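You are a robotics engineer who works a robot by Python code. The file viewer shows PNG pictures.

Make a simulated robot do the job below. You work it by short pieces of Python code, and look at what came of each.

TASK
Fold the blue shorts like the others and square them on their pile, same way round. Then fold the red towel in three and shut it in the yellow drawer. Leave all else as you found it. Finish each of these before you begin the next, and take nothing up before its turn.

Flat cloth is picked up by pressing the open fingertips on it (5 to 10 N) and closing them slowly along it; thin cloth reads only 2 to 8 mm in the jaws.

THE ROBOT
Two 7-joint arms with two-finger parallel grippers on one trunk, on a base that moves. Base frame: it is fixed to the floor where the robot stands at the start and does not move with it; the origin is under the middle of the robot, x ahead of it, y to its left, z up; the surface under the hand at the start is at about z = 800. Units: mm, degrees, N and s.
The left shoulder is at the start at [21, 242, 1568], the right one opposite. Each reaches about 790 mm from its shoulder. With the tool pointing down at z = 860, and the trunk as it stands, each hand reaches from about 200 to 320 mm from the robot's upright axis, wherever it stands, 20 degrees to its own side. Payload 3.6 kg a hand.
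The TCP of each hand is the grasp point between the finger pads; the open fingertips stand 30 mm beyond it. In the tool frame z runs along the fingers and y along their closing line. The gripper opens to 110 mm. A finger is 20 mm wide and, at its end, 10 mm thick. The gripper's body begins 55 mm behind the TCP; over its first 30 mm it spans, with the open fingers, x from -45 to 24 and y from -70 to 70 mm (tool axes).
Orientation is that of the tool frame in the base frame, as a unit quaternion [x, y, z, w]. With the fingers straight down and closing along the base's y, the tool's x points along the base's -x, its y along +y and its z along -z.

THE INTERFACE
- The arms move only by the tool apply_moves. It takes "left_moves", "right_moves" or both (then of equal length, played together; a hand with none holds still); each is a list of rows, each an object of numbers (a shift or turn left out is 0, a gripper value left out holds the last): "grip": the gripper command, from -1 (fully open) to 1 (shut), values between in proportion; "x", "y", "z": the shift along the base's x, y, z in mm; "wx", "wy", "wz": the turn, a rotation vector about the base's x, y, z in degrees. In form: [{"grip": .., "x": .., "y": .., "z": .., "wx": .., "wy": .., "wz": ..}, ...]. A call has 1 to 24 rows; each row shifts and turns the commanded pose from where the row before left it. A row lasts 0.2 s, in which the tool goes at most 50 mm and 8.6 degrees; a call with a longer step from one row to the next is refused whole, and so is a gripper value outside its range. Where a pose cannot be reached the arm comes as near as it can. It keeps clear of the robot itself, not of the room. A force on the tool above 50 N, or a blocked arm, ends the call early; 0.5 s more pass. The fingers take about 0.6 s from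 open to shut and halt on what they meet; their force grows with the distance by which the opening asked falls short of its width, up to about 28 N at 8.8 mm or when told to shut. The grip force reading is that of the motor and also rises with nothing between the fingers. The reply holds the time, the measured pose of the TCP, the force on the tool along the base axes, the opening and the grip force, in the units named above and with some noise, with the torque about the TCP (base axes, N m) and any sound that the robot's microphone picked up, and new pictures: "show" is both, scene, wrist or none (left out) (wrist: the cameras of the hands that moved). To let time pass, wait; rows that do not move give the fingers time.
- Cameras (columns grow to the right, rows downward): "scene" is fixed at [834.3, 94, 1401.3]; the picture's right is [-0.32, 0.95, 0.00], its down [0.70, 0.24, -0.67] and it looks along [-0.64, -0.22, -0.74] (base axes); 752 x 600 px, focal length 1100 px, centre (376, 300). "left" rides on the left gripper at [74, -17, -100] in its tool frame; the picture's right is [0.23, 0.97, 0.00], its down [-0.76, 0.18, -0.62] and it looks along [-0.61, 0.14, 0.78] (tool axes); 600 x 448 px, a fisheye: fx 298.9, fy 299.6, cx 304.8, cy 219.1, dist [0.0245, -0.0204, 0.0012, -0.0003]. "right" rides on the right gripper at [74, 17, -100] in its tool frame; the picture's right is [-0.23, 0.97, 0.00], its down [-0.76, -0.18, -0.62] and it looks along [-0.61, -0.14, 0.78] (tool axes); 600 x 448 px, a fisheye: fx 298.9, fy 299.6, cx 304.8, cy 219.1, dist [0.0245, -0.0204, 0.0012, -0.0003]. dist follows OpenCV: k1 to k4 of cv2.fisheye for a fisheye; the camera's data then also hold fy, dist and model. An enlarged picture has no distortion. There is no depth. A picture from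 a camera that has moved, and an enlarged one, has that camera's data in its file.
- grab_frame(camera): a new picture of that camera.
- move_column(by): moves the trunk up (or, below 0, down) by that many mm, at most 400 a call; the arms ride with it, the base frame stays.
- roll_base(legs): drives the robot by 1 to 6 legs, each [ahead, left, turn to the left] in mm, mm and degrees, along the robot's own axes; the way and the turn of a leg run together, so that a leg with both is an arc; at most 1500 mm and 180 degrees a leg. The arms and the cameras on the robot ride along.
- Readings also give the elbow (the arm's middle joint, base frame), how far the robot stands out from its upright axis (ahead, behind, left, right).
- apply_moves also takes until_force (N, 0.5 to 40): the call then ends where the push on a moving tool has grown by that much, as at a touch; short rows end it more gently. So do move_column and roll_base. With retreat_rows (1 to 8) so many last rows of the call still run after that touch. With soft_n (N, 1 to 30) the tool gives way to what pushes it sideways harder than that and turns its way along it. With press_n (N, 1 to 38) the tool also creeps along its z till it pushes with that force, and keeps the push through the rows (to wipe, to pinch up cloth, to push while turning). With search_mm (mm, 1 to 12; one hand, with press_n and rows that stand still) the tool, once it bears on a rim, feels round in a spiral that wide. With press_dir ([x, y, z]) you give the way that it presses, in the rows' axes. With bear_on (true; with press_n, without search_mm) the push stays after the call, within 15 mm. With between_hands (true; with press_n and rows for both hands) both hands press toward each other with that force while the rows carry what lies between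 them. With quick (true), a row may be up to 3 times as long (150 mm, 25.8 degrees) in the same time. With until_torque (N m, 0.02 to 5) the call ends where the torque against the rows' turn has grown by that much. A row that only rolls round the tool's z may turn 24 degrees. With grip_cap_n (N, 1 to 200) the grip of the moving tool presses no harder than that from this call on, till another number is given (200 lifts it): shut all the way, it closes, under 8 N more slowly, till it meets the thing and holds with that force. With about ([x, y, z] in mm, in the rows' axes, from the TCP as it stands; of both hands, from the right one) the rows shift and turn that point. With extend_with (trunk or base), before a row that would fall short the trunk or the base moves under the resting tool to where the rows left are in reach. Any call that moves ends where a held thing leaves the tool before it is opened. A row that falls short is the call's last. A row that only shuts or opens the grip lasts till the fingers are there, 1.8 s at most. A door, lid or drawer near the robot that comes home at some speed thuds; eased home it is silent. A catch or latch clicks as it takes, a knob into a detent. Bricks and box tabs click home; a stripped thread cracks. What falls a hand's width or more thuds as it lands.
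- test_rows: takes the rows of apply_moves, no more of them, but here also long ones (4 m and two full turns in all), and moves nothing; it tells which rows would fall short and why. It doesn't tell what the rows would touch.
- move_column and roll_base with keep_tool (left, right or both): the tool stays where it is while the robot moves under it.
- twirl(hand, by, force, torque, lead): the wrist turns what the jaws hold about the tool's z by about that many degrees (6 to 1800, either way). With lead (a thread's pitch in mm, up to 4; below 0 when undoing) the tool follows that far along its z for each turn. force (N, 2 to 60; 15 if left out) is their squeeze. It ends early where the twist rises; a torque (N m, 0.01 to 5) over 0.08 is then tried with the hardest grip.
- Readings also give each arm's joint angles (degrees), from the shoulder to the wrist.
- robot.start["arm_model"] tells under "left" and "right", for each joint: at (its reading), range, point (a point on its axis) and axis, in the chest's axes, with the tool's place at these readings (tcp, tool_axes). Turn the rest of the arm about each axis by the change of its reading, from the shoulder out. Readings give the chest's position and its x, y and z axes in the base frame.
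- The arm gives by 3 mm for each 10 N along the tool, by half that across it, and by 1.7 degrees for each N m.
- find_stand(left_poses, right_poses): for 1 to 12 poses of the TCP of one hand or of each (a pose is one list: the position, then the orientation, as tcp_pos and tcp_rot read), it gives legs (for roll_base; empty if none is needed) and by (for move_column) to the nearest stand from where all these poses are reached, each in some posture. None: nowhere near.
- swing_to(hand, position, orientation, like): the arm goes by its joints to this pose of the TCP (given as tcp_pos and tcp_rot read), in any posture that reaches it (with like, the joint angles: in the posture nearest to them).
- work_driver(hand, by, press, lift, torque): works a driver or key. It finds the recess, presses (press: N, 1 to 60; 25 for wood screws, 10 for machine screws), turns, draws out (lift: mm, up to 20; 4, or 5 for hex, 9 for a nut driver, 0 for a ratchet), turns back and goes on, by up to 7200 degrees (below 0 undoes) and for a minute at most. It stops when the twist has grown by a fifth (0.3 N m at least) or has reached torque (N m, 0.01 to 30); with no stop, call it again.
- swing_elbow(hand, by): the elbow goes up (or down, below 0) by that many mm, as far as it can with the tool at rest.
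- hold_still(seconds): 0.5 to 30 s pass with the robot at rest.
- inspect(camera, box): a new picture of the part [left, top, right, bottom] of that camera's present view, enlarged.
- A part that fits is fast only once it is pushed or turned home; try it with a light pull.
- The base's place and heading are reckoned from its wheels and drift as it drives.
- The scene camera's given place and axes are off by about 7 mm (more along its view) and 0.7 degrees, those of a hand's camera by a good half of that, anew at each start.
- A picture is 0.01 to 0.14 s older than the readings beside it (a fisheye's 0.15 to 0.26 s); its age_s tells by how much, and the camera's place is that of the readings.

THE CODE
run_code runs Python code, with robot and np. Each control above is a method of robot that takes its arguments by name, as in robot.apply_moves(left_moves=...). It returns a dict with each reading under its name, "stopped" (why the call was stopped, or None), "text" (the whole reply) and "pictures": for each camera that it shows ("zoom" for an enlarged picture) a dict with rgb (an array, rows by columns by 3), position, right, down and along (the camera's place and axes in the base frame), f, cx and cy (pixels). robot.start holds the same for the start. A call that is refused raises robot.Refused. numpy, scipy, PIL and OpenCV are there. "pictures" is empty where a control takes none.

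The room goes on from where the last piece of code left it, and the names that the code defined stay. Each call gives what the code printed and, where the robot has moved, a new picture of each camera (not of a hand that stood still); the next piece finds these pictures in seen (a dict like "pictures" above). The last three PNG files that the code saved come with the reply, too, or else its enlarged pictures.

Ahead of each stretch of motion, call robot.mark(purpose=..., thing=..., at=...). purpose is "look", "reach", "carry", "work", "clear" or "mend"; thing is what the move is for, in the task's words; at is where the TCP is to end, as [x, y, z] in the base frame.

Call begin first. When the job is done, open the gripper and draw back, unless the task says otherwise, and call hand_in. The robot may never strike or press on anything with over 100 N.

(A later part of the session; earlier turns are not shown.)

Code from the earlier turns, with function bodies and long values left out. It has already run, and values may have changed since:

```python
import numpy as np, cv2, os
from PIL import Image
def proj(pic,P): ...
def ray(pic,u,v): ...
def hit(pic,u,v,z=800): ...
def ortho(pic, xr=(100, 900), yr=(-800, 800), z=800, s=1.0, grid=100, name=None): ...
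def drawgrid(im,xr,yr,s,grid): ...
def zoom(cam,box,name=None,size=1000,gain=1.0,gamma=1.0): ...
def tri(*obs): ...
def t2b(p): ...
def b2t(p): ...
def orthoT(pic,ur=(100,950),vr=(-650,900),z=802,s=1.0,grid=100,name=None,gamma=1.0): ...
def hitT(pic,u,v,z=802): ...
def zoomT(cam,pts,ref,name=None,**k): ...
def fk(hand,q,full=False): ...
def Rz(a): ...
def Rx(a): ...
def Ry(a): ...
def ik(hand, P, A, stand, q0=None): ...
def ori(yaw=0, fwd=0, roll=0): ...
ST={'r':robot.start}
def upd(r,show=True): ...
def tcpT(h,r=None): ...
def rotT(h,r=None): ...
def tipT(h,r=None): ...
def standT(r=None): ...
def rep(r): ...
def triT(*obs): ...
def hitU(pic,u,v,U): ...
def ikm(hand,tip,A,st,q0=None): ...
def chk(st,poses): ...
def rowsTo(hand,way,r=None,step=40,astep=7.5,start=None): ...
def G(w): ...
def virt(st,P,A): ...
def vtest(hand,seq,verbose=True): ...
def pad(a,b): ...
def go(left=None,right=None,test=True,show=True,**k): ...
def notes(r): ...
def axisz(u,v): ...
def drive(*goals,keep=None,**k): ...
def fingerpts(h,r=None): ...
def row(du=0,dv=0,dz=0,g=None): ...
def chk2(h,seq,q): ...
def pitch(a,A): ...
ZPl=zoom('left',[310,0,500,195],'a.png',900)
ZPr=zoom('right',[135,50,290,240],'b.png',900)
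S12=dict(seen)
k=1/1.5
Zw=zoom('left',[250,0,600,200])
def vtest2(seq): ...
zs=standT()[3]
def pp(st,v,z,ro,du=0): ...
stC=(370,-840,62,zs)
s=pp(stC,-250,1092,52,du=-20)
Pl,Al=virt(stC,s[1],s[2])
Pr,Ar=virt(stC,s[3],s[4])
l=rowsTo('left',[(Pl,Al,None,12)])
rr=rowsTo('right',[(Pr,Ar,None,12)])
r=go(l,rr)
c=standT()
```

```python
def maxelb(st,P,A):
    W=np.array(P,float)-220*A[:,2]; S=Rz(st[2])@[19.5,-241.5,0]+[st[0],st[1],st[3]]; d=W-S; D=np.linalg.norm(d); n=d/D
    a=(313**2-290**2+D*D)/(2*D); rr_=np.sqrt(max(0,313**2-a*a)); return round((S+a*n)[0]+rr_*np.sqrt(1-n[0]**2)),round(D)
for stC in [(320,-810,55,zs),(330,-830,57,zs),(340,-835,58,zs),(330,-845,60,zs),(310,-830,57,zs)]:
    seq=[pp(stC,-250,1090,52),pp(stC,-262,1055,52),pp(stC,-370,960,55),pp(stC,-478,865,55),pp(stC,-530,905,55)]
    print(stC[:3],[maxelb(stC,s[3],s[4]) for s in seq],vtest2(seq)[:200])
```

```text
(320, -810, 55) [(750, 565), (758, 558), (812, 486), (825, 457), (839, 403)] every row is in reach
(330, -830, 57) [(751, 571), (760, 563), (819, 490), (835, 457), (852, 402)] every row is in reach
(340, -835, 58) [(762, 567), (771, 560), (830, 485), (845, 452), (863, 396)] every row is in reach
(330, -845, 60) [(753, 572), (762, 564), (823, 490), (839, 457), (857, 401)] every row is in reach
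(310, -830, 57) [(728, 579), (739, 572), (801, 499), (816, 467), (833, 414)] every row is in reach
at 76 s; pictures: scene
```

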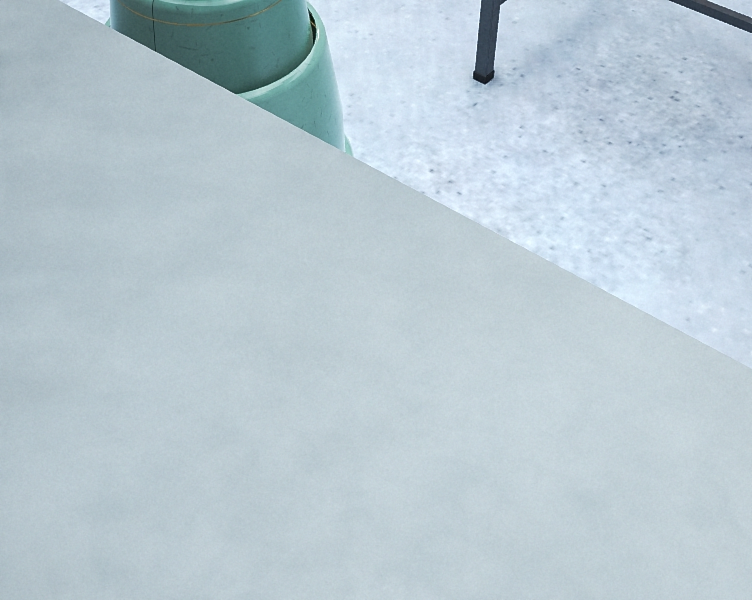

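```python
r=drive((0,-835,52),(308,-815,55.5))
```

```text
t 81.4 stopped None stand [ 307.8 -810.5   56.5 1266.8] out [720.0, 320.0, 350.0, 380.0]
  left tip [ 562.4 -239.4 1091.9] z [0.08, 0.78, -0.62] F [ 0.7  0.1 -0.2] w 10.8 g 21.0 q [78, 13, -75, 88, 68, -131, 46] elb [ 263.1 -365.  1185. ]
  right tip [ 741.5 -255.2 1093.3] z [0.07, 0.79, -0.61] F [-1.9  0.7 -0.7] w 10.8 g 23.2 q [66, 14, -45, 75, 59, -73, -56] elb [ 738.5 -702.4 1132.9]
at 82 s; pictures: scene, right, left
```

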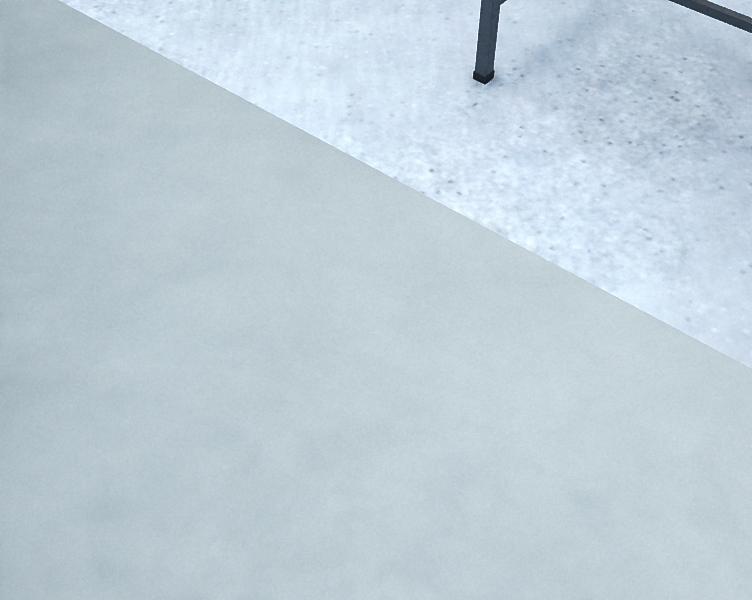

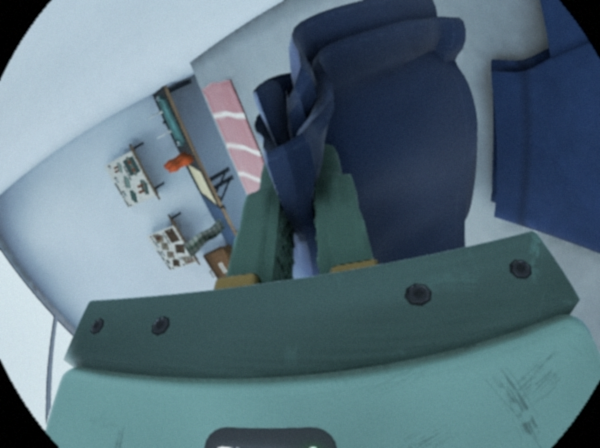

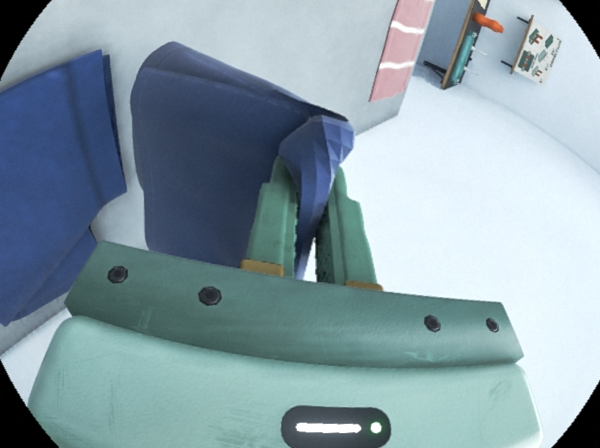

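```python
rep(ST['r'])
SL=robot.grab_frame(camera='left')['pictures']['left']; SR=robot.grab_frame(camera='right')['pictures']['right']
ZLa=zoom('left',[0,20,240,330],'a.png',1000,gamma=0.75); ZRa=zoom('right',[280,0,600,270],'b.png',1000,gamma=0.7)
print(b2t(SL['position']),b2t(SR['position']))
a=orthoT(ZLa,(480,940),(-660,-140),z=833,s=1.5,grid=20,gamma=0.75); b=orthoT(ZRa,(480,940),(-660,-140),z=833,s=1.5,grid=20,gamma=0.7)
Image.fromarray(np.hstack([a,b])).save('c.png')
```

```text
t 81.4 stopped None stand [ 307.8 -810.5   56.5 1266.8] out [720.0, 320.0, 350.0, 380.0]
  left tip [ 562.4 -239.4 1091.9] z [0.08, 0.78, -0.62] F [ 0.7  0.1 -0.2] w 10.8 g 21.0 q [78, 13, -75, 88, 68, -131, 46] elb [ 263.1 -365.  1185. ]
  right tip [ 741.5 -255.2 1093.3] z [0.07, 0.79, -0.61] F [-1.9  0.7 -0.7] w 10.8 g 23.2 q [66, 14, -45, 75, 59, -73, -56] elb [ 738.5 -702.4 1132.9]
[ 477.7 -344.9 1158.4] [ 804.8 -375.1 1158.9]
at 82 s; pictures: a.png, b.png, c.png
```

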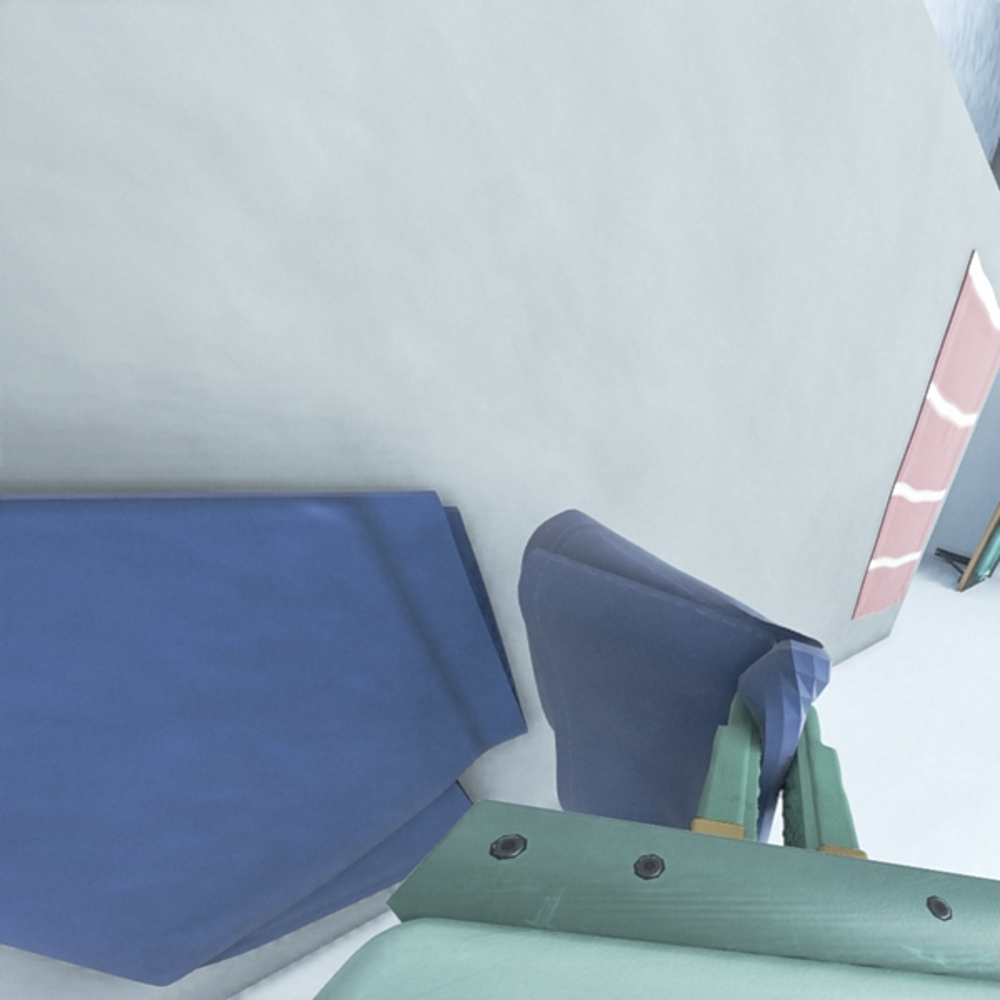

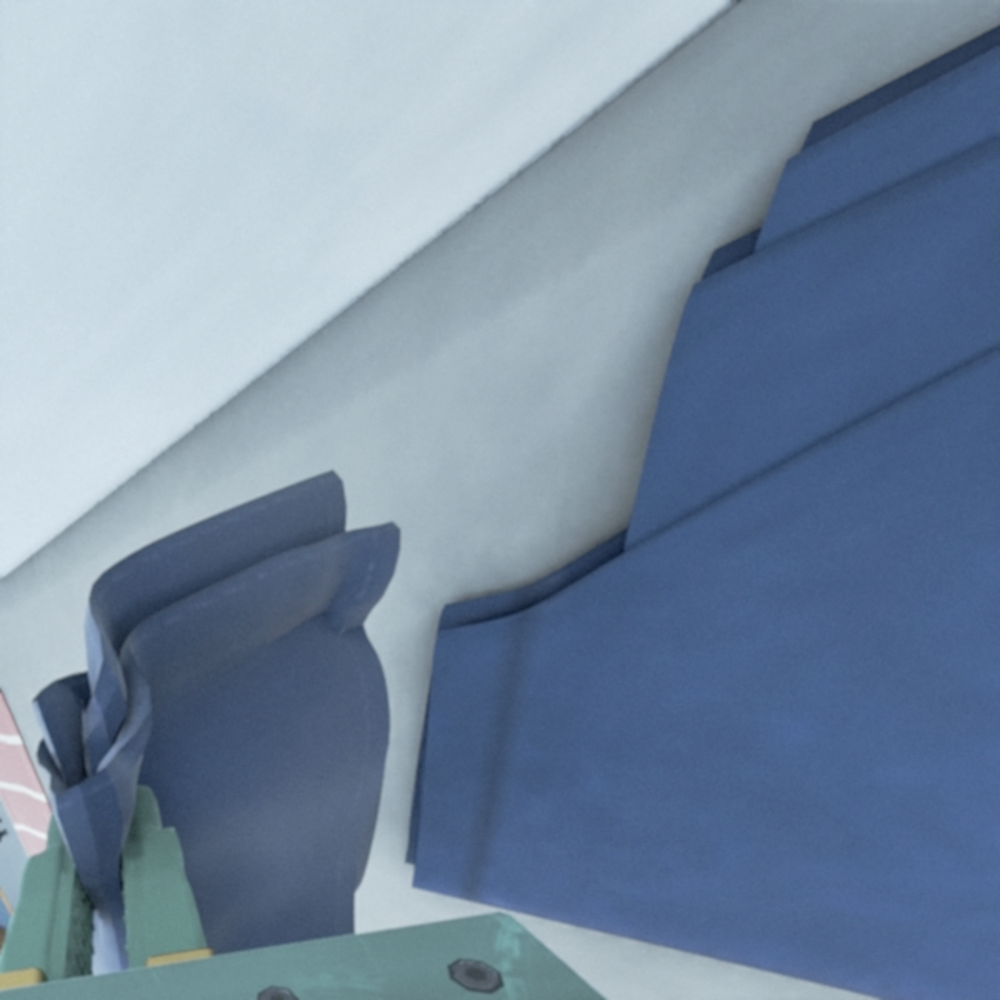

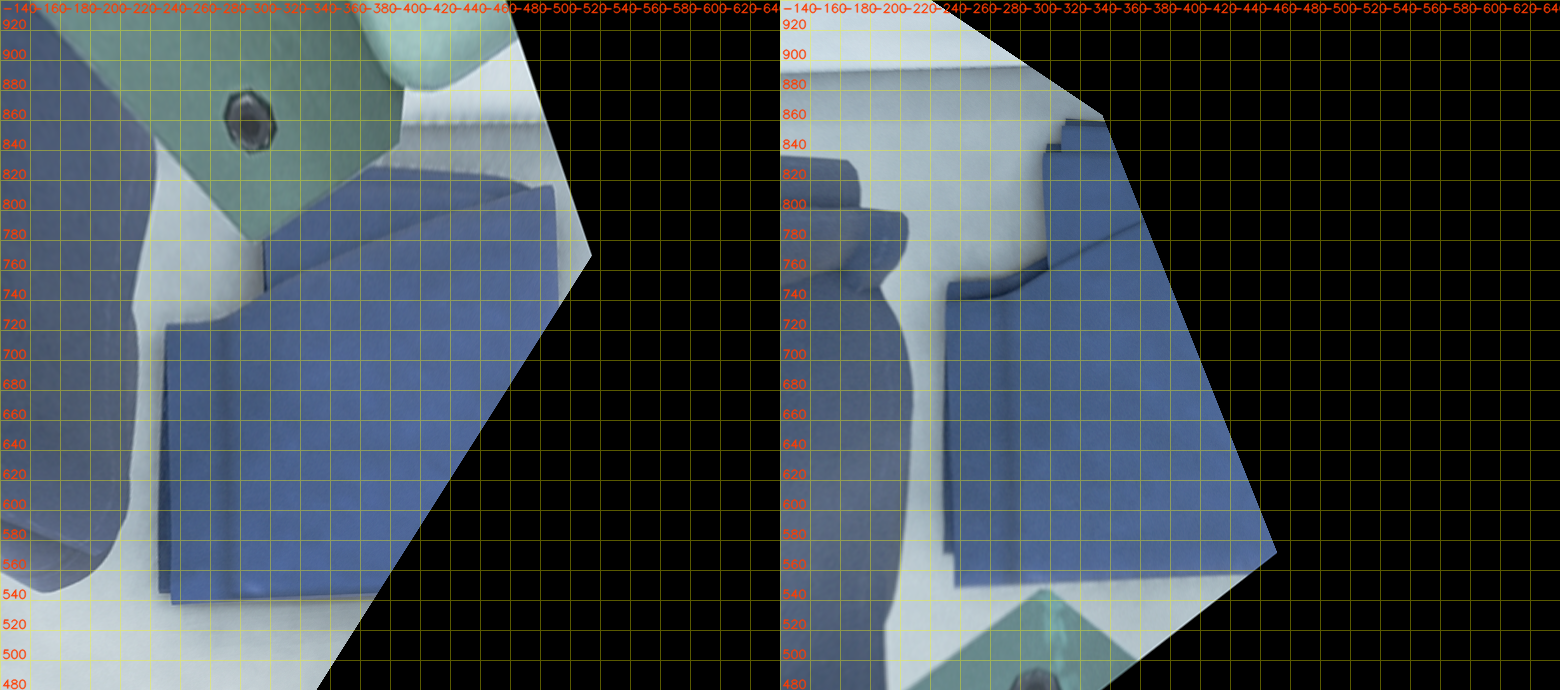

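```python
wn=triT((ZLa,436*.6,491*.6),(ZRa,414*.6,886*.6)); wf=triT((ZLa,526*.6,732*.6),(ZRa,440*.6,628*.6)); print(wn,wf,hitT(ZLa,165*.6,986*.6,831))
O=np.array([wn[0][0],wn[0][1],0]); ang=np.degrees(np.arctan2(*(wf[0]-wn[0])[1::-1])); print('angle',ang)
ang=1.2
def PF(a,b,z): return O+Rz(ang)@[a,b,0]+[0,0,z]
def lay(steps):
    l=rowsTo('left',[(PF(46,b,z),Rz(ang)@ori(0,0,ro),g,n) for b,z,ro,g,n in steps])
    rr=rowsTo('right',[(PF(226,b,z+2),Rz(ang)@ori(180,0,ro),g,n) for b,z,ro,g,n in steps])
    return l,rr
robot.mark(purpose='carry',thing='blue shorts',at=t2b(PF(226,-243,885)).tolist())
l,rr=lay([(-18,1065,52,None,3),(-28,1020,53,None,3),(-55,983,54,None,3),(-100,948,55,None,3)])
print(robot.test_rows(**dict(zip(('left_moves','right_moves'),lay([(-18,1065,52,None,3),(-28,1020,53,None,3),(-55,983,54,None,3),(-100,948,55,None,3),(-218,868,55,None,5),(-275,905,55,None,3)]))))['text'])
r=go(l,rr)
ZLa=zoom('left',[0,20,380,330],'a.png',1000,gamma=0.75); ZRa=zoom('right',[240,0,600,270],'b.png',1000,gamma=0.7)
```

```text
(array([ 539.6, -251.7,  820.6]), [1.5, 1.5]) (array([ 736.8, -246.3,  816.9]), [0.7, 0.7]) [ 819.2 -509.1  831. ]
angle 1.5611546177705395
every row is in reach
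t 85.0 stopped None stand [ 307.7 -810.5   56.5 1266.9] out [660.0, 320.0, 300.0, 460.0]
  left tip [ 588.4 -350.9  948.3] z [-0.01, 0.82, -0.57] F [-0.3  0.7  0.8] w 10.6 g 21.1 q [62, -3, -86, 77, 57, -138, 68] elb [ 316.2 -443.5 1101.1]
  right tip [ 767.2 -347.6  950.5] z [-0.01, 0.82, -0.58] F [-1.1  0.3  0. ] w 10.8 g 23.4 q [43, 29, -43, 86, 58, -50, -76] elb [ 757.  -817.  1057.9]
  > left joints allow a turn about the tool's z of: [250.0, -140.0]
  > right joints allow a turn about the tool's z of: [220.0, -240.0]
at 85 s; pictures: scene, right, left, a.png, b.png
```

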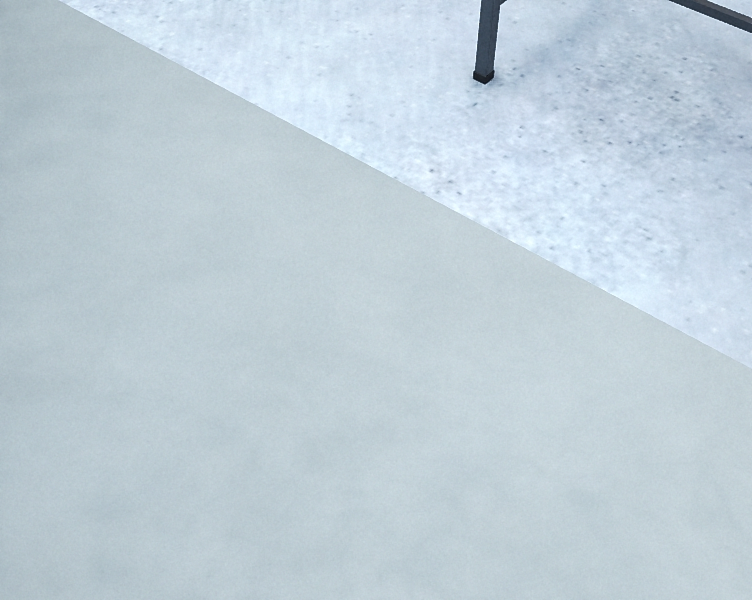

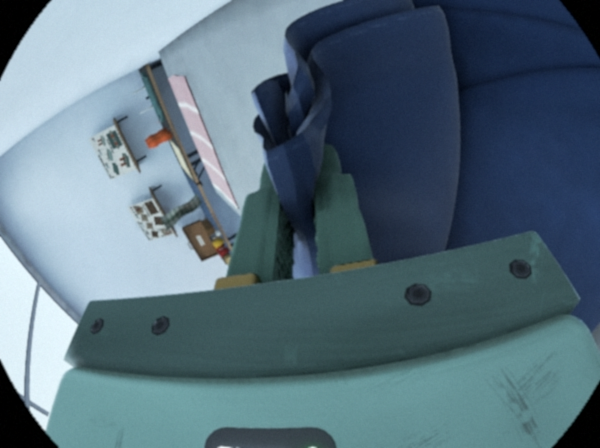

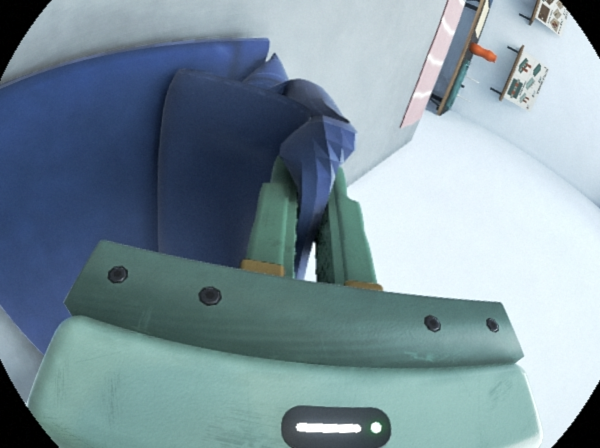

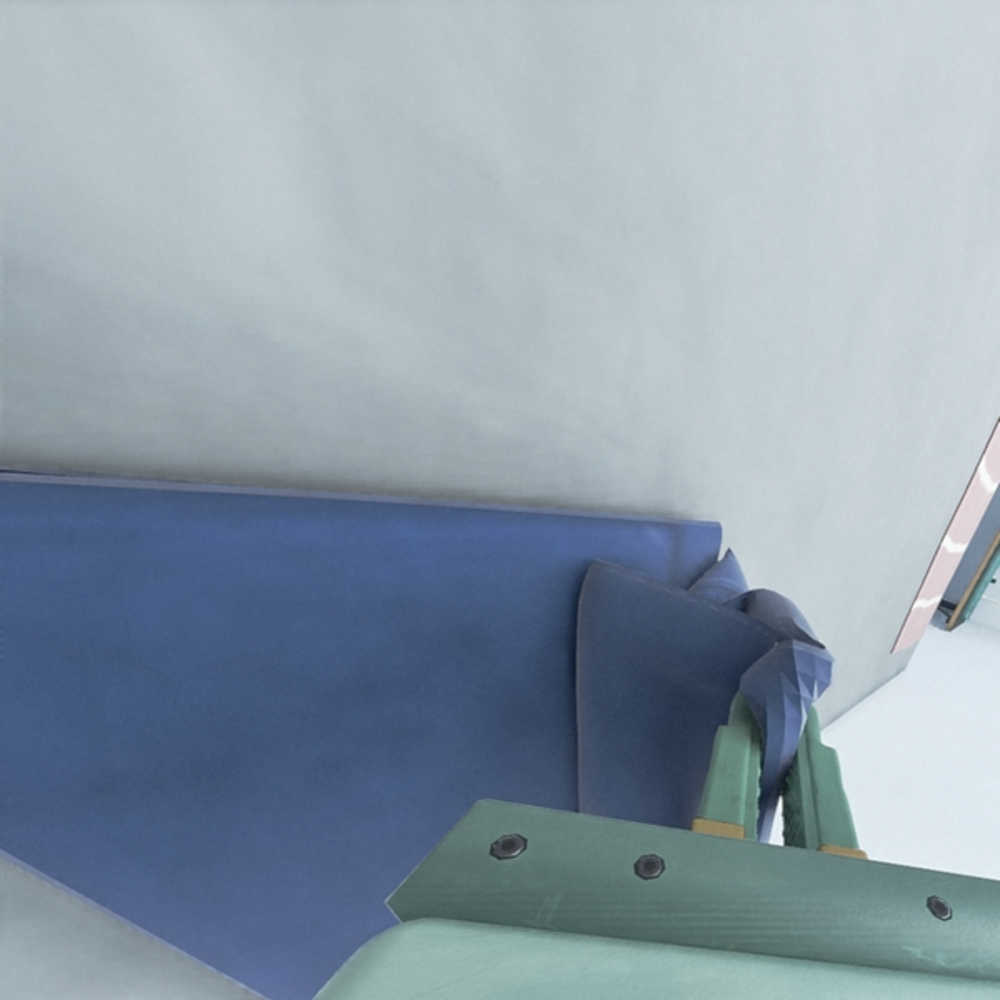

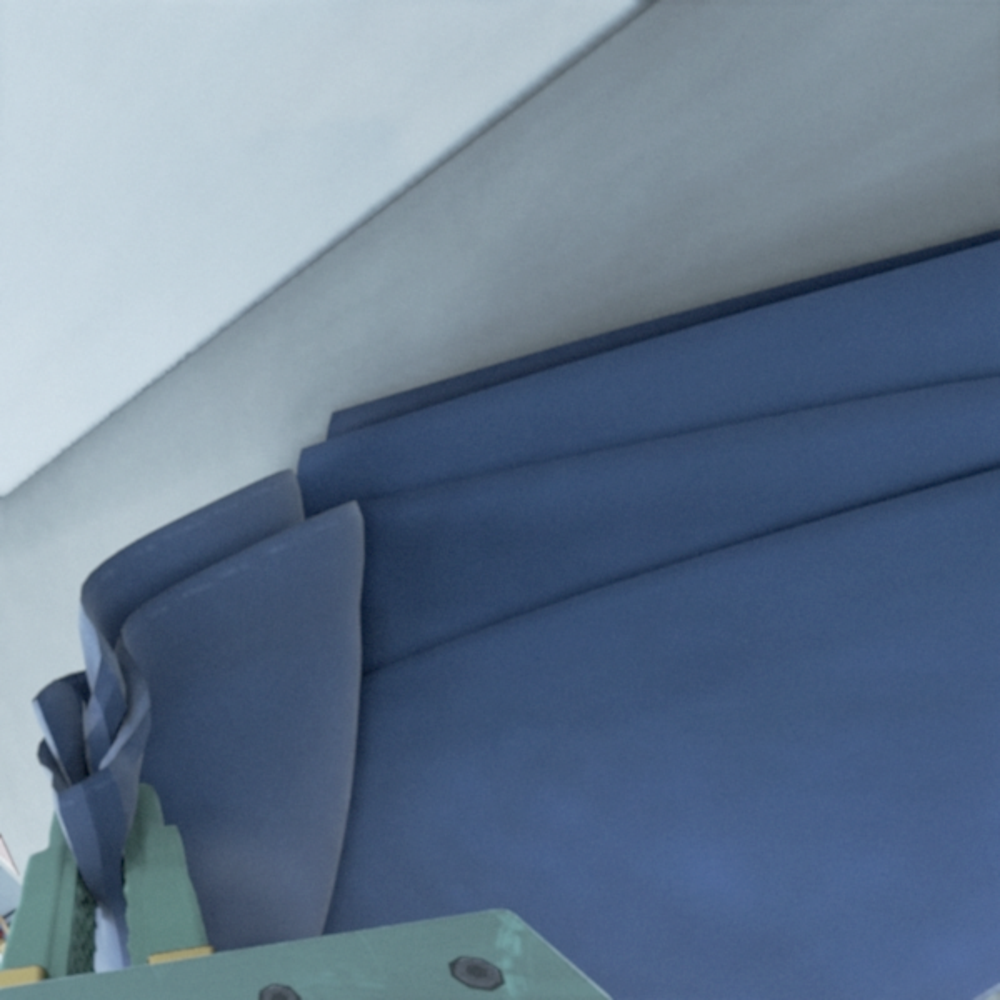

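```python
ZLb=zoom('left',[0,0,300,5]); ZLc=zoom('left',[0,20,5,448]); ZRb=zoom('right',[595,0,600,448])
a=orthoT(ZLc,(480,920),(-620,-180),z=830,s=1.8,grid=50,gamma=0.75); b=orthoT(ZRb,(480,920),(-620,-180),z=830,s=1.8,grid=50,gamma=0.7)
Image.fromarray(np.hstack([a,b])).save('c.png')
print('waist corner mine',hitT(ZLa,730*.6,549*.6,832),'pile',hitT(ZLa,720*.6,523*.6,828),'hem inner',hitT(ZLa,596*.6,561*.6,836))
Zq=zoom('left',[150,20,370,180],'a.png',900,gamma=0.75)
```

```text
waist corner mine [ 552.9 -246.5  832. ] pile [ 539.7 -255.4  828. ] hem inner [ 561.6 -349.8  836. ]
at 85 s; pictures: c.png, a.png
```

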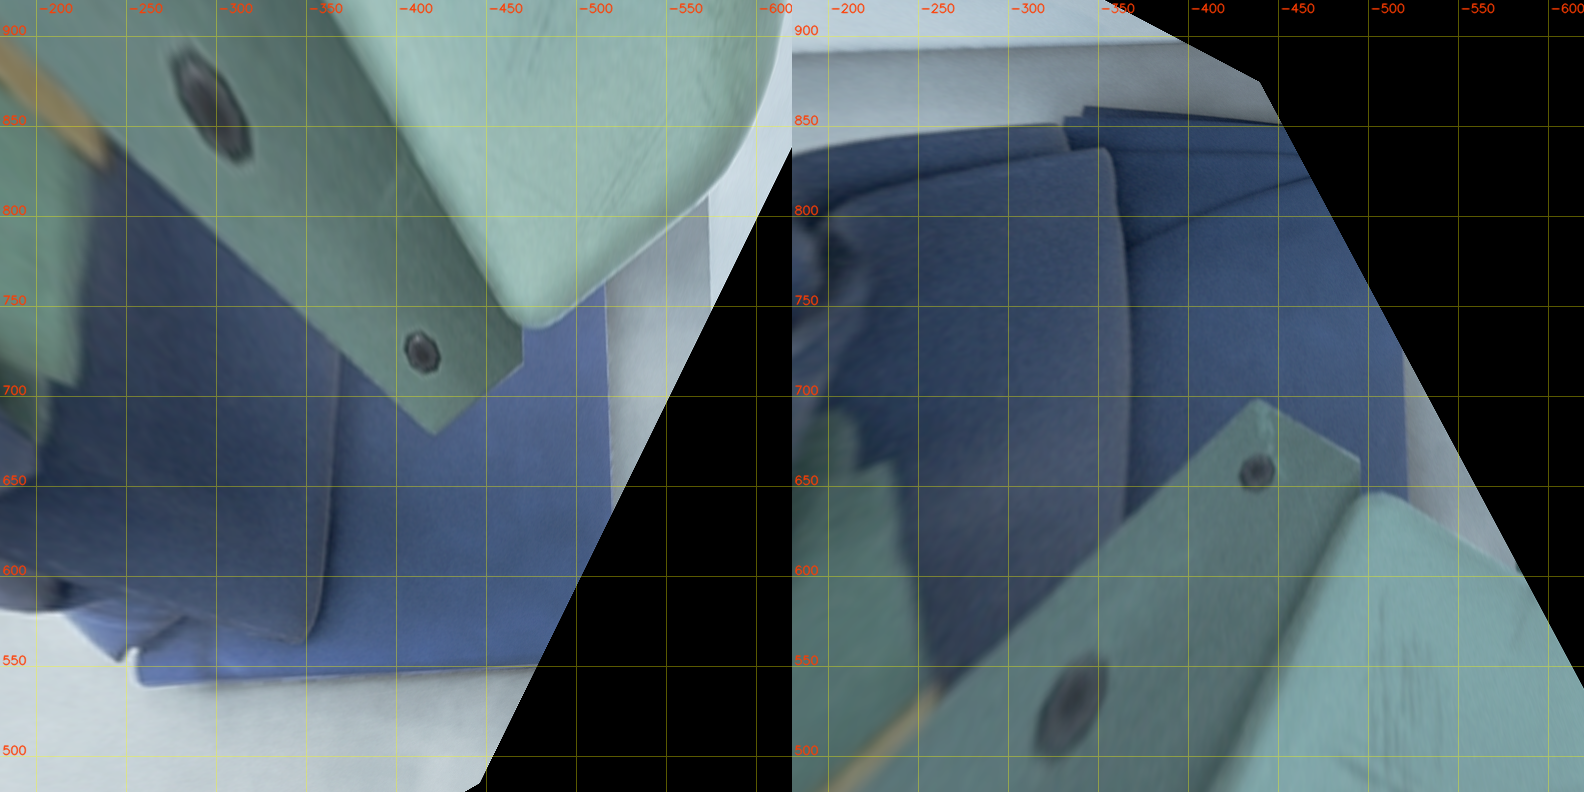

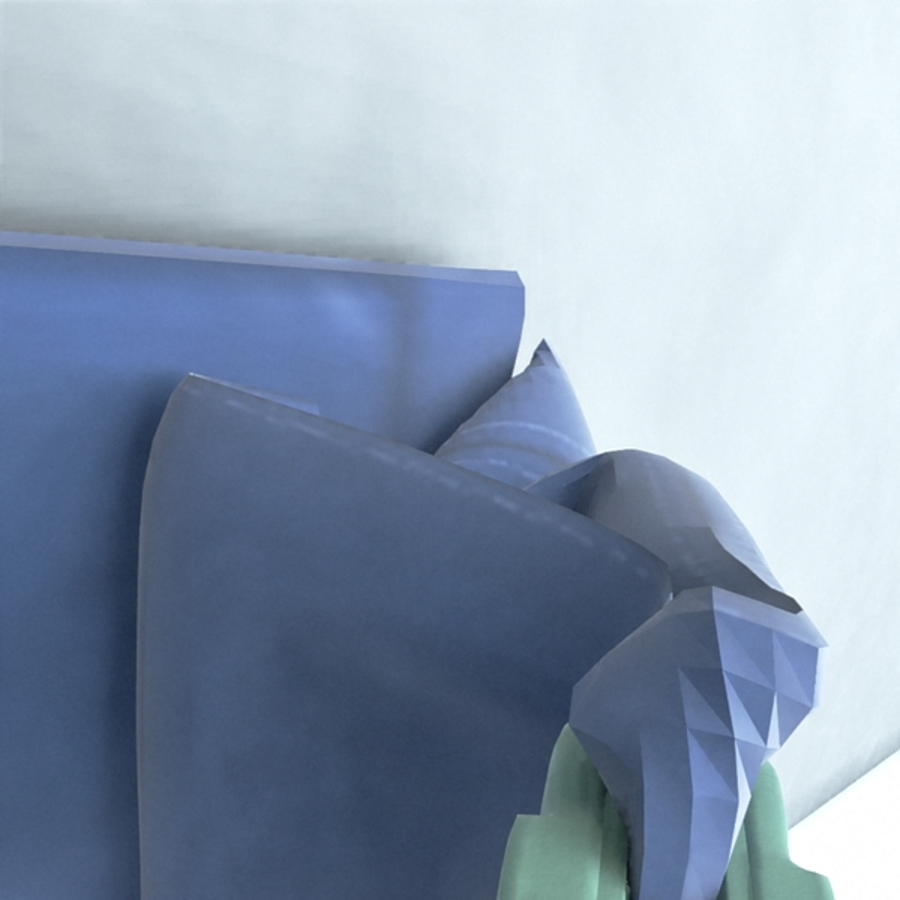

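```python
l,rr=lay([(-150,912,55,None,4),(-200,877,55,None,4),(-220,864,55,None,3)])
r=go(l,rr)
ZLa=zoom('left',[0,0,420,330],'a.png',1000,gamma=0.75); ZRa=zoom('right',[200,0,600,270],'b.png',1000,gamma=0.7)
```

```text
t 87.9 stopped None stand [ 307.7 -810.5   56.5 1267. ] out [560.0, 320.0, 310.0, 520.0]
  left tip [ 590.  -471.1  864.4] z [-0.02, 0.82, -0.57] F [0.2 0.9 0.8] w 10.6 g 21.2 q [49, -16, -94, 66, 52, -141, 81] elb [ 338.3 -530.3 1053.9]
  right tip [ 770.  -466.6  866.5] z [-0.02, 0.82, -0.57] F [-1.5  1.2 -0.6] w 10.8 g 23.4 q [23, 43, -40, 97, 54, -34, -82] elb [ 756.4 -932.3 1042.1]
  > left joints allow a turn about the tool's z of: [260.0, -50.0]
  > right joints allow a turn about the tool's z of: [260.0, -230.0]
at 88 s; pictures: scene, right, left, a.png, b.png
```

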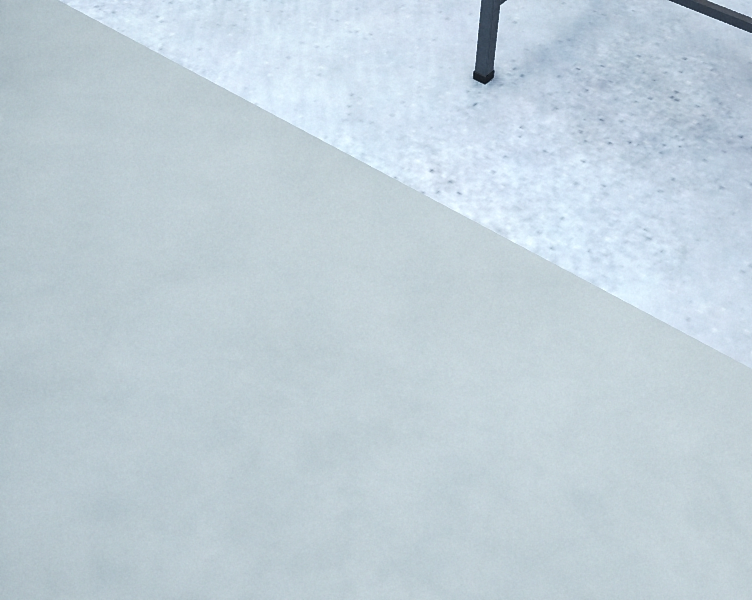

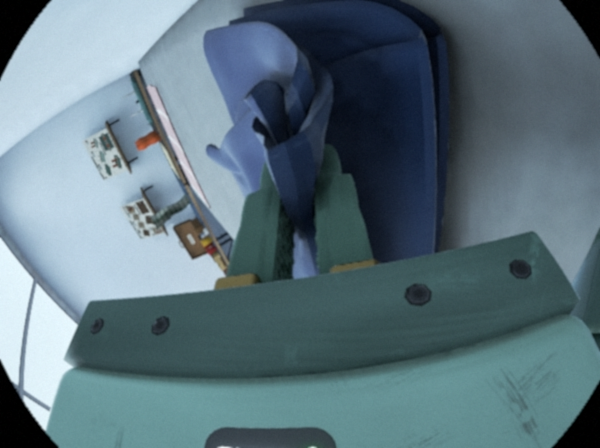

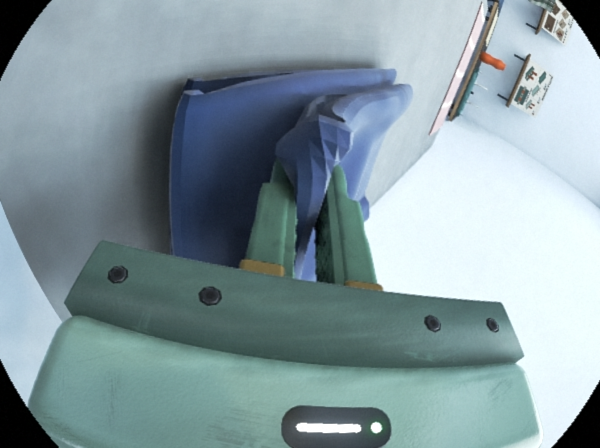

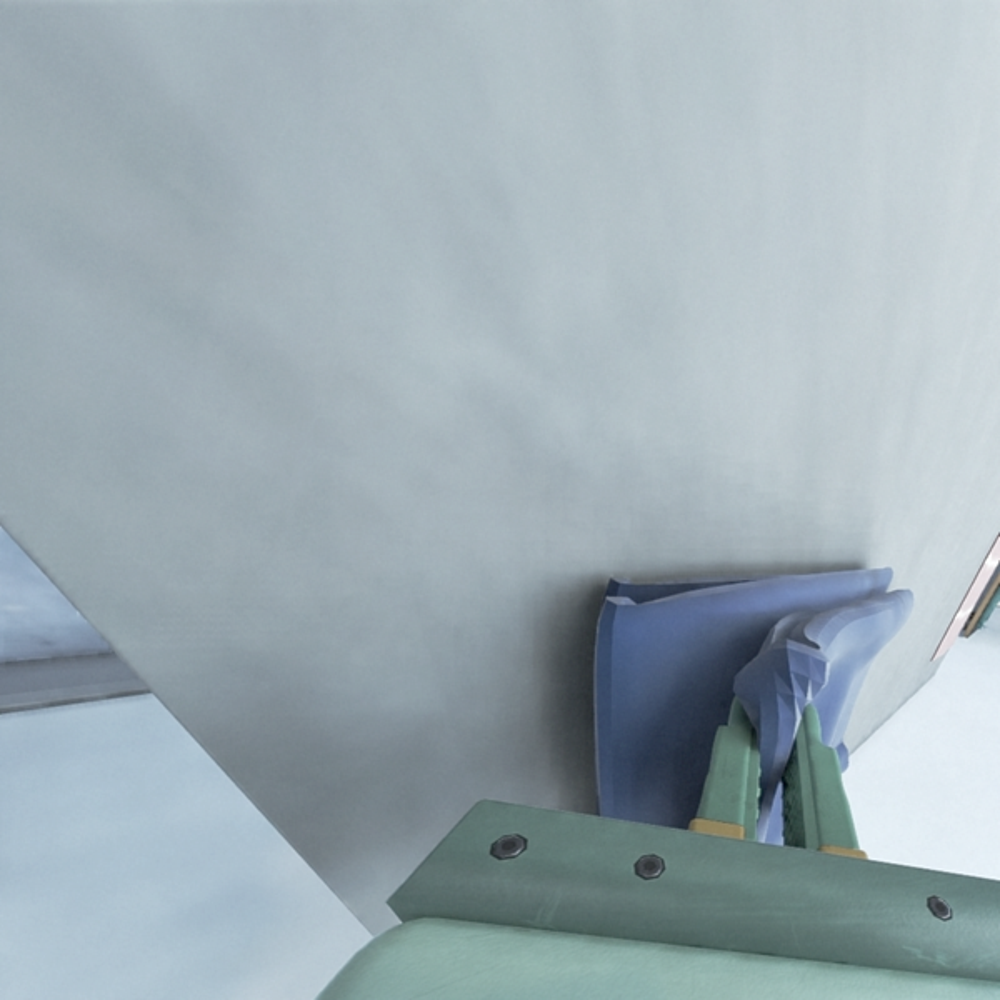

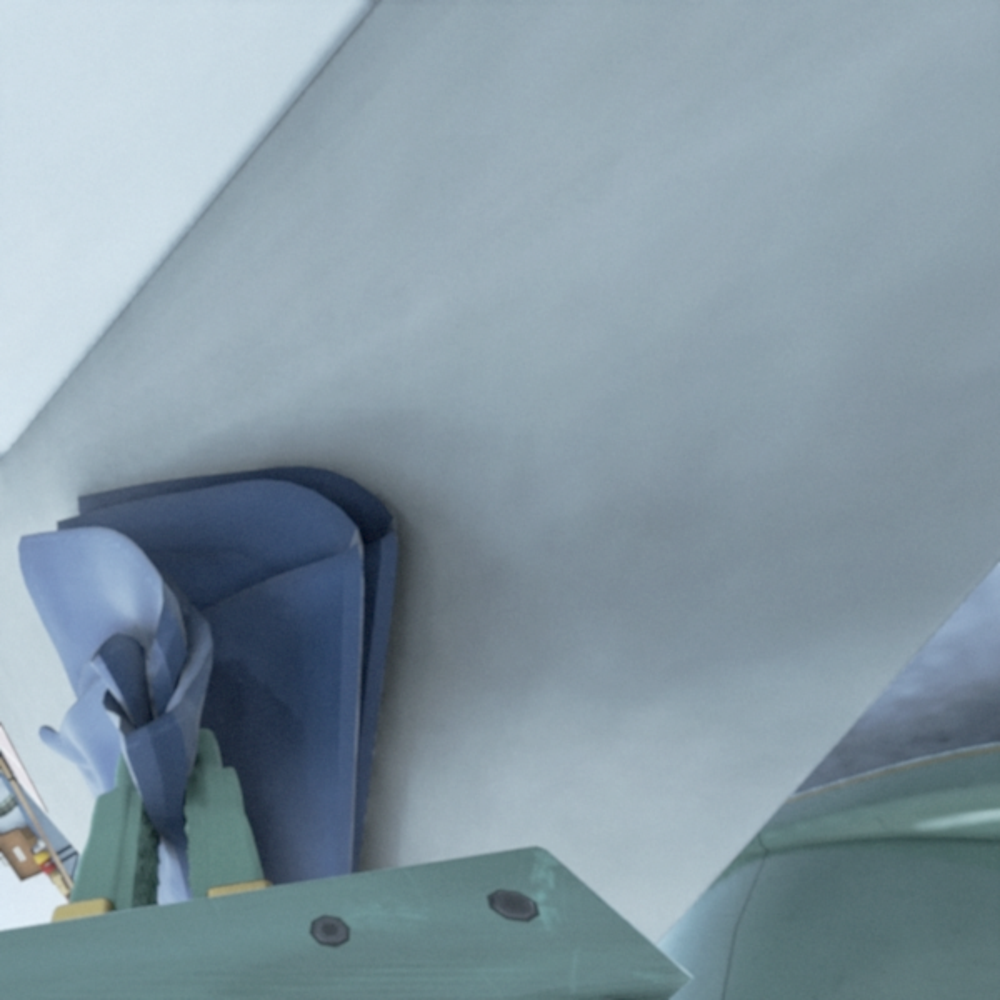

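```python
ZLq=zoom('left',[160,50,430,230],'a.png',1000,gamma=0.75); ZRq=zoom('right',[190,0,460,210],'b.png',1000,gamma=0.65)
print(b2t(ZLq['position']),b2t(ZRq['position']))
print('pile fold near',hitT(ZLa,607*.6,598*.6,826),'far',hitT(ZRa,360*.6,541*.6,828))
print('pile waist near',hitT(ZLa,891*.6,570*.6,826),'mine',[hitT(ZLa,911*.6,592*.6,z) for z in (835,845,855)])
print('my hem far',[hitT(ZRa,20*.6,539*.6,z) for z in (830,840)],'pile hem',hitT(ZRa,57*.6,524*.6,824))
```

```text
[ 518.3 -589.3  924.2] [ 846.4 -581.8  926. ]
pile fold near [ 553.4 -518.2  826. ] far [ 831.2 -514.4  828. ]
pile waist near [ 541.6 -258.1  826. ] mine [array([ 557. , -199.8,  835. ]), array([ 552.6, -243.5,  845. ]), array([ 548.3, -287.2,  855. ])]
my hem far [array([ 853.1, -275. ,  830. ]), array([ 852.4, -306.9,  840. ])] pile hem [ 853.9 -328.   824. ]
at 88 s; pictures: a.png, b.png
```

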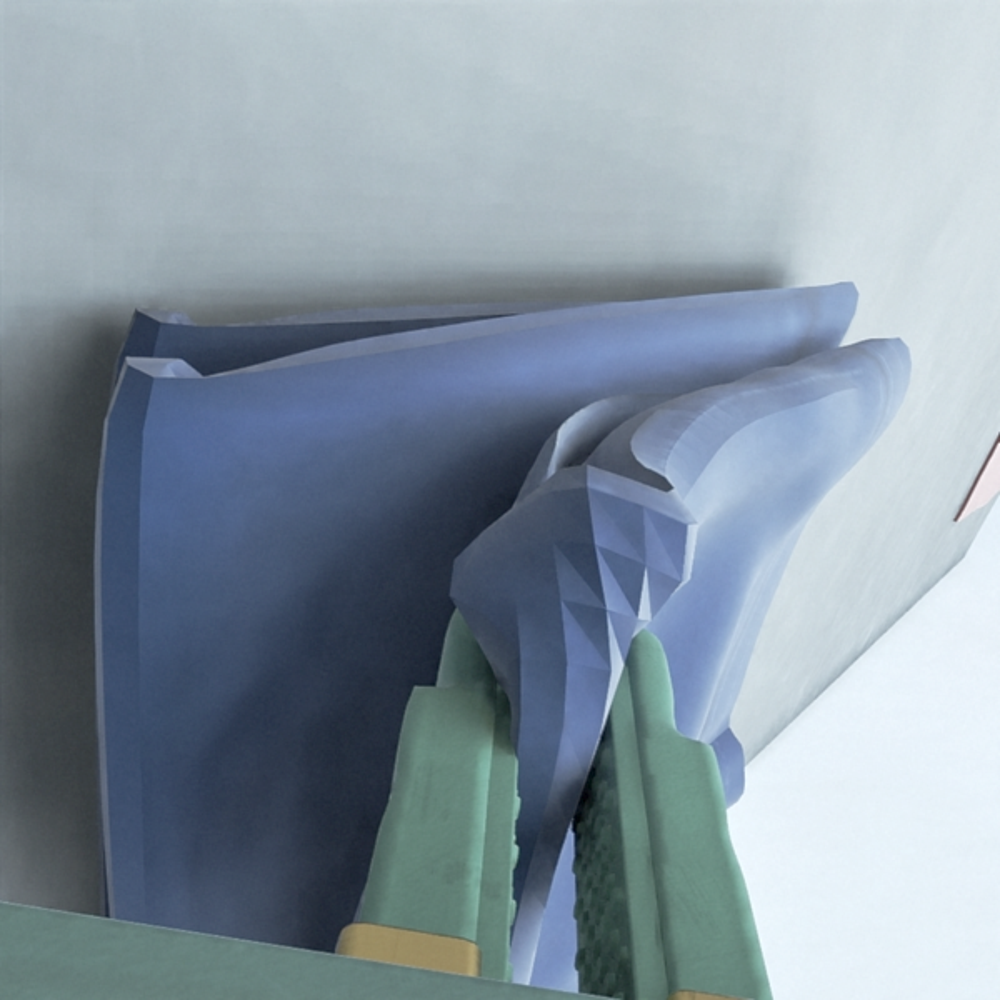

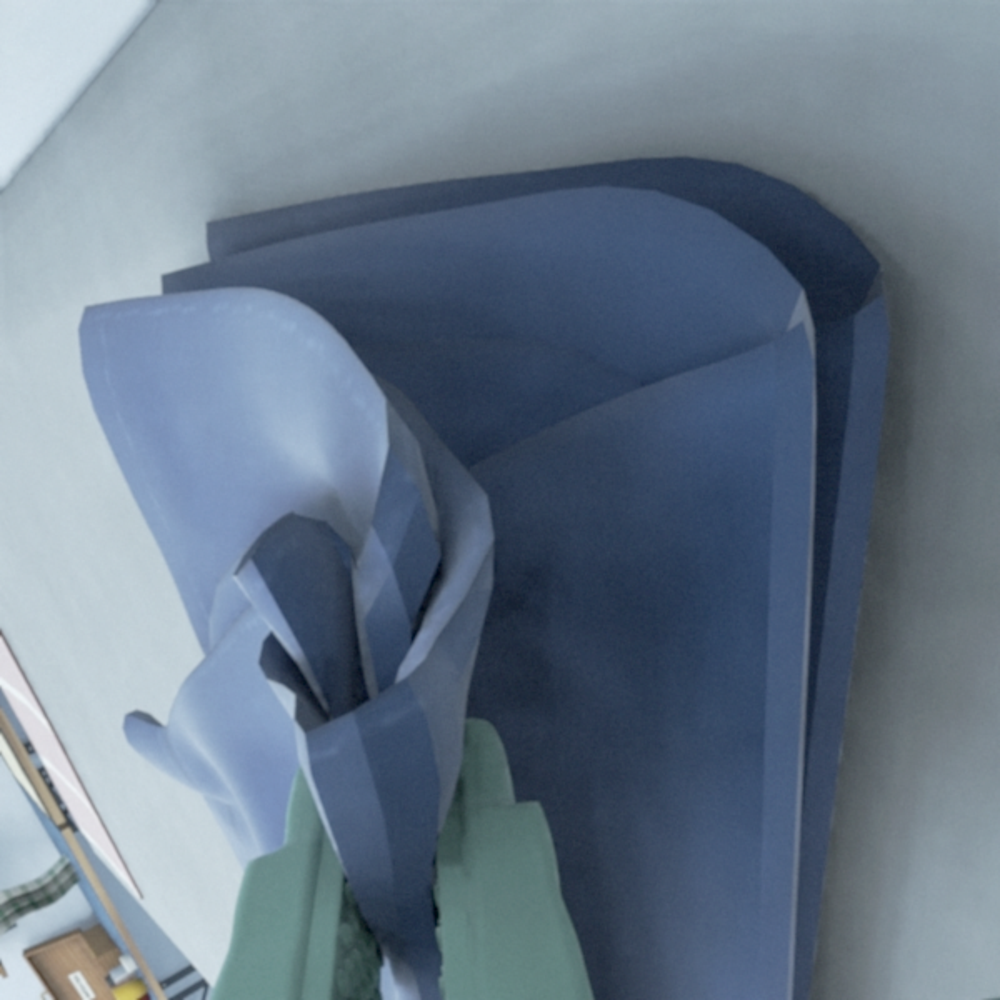

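```python
robot.mark(purpose='clear',thing='blue shorts',at=t2b([750,-560,1010]).tolist())
l,rr=lay([(-223,864,55,G(22),1),(-224,865,55,G(34),1),(-280,884,52,G(34),5)])
sl=(PF(46,-280,884),Rz(ang)@ori(0,0,52)); sr=(PF(226,-280,886),Rz(ang)@ori(180,0,52))
l+=rowsTo('left',[((575,-530,935),ori(0,0,35),G(40),3),((555,-490,990),ori(0,0,15),G(40),3)],start=sl)
rr+=rowsTo('right',[((760,-535,935),ori(180,0,38),G(40),3),((740,-520,990),ori(180,0,25),G(40),3)],start=sr)
r=go(l,rr)
```

```text
t 91.3 stopped None stand [ 307.6 -810.6   56.3 1267. ] out [510.0, 320.0, 300.0, 540.0]
  left tip [ 553.7 -489.2  990.3] z [-0.01, 0.25, -0.97] F [-0.6  0.1  0.5] w 39.8 g 0.0 q [77, 3, -84, 99, 112, -136, 85] elb [ 308.3 -396.3 1173. ]
  right tip [ 740.1 -520.1  990.2] z [-0.01, 0.42, -0.91] F [ 0.2 -0.2  0.4] w 39.8 g 0.0 q [49, 49, -47, 118, 88, -100, -40] elb [ 815.9 -885.1 1120.1]
  > left joints allow a turn about the tool's z of: [270.0, -100.0]
  > right joints allow a turn about the tool's z of: [210.0, -130.0]
at 91 s; pictures: scene, right, left
```

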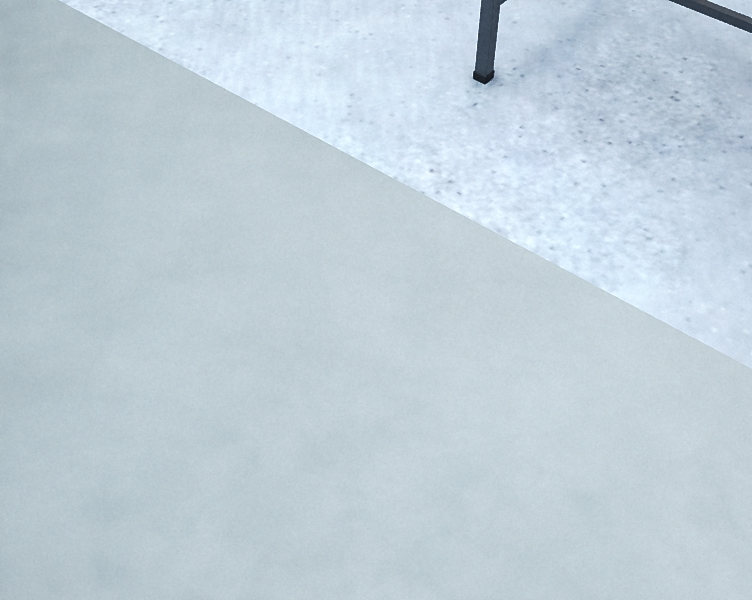

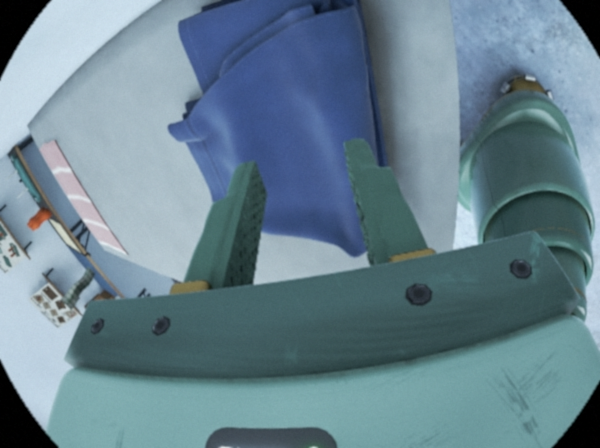

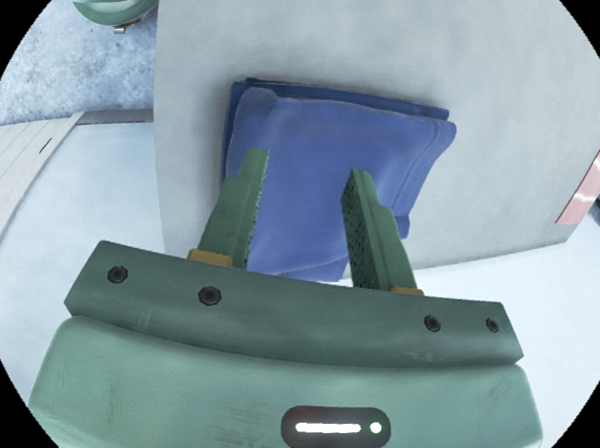

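```python
S14=dict(seen)
ZLq=zoom('left',[200,55,480,300],'a.png',1000,gamma=0.8); ZRq=zoom('right',[150,0,420,270],'b.png',1000,gamma=0.75)
a=orthoT(ZLq,(480,920),(-620,-180),z=845,s=1.8,grid=50,gamma=0.8); b=orthoT(ZRq,(480,920),(-620,-180),z=845,s=1.8,grid=50,gamma=0.75)
Image.fromarray(np.hstack([a,b])).save('c.png'); print(b2t(ZLq['position']),b2t(ZRq['position']))
```

```text
[ 479.9 -538.  1112. ] [ 815.1 -590.3 1099.7]
at 91 s; pictures: a.png, b.png, c.png
```

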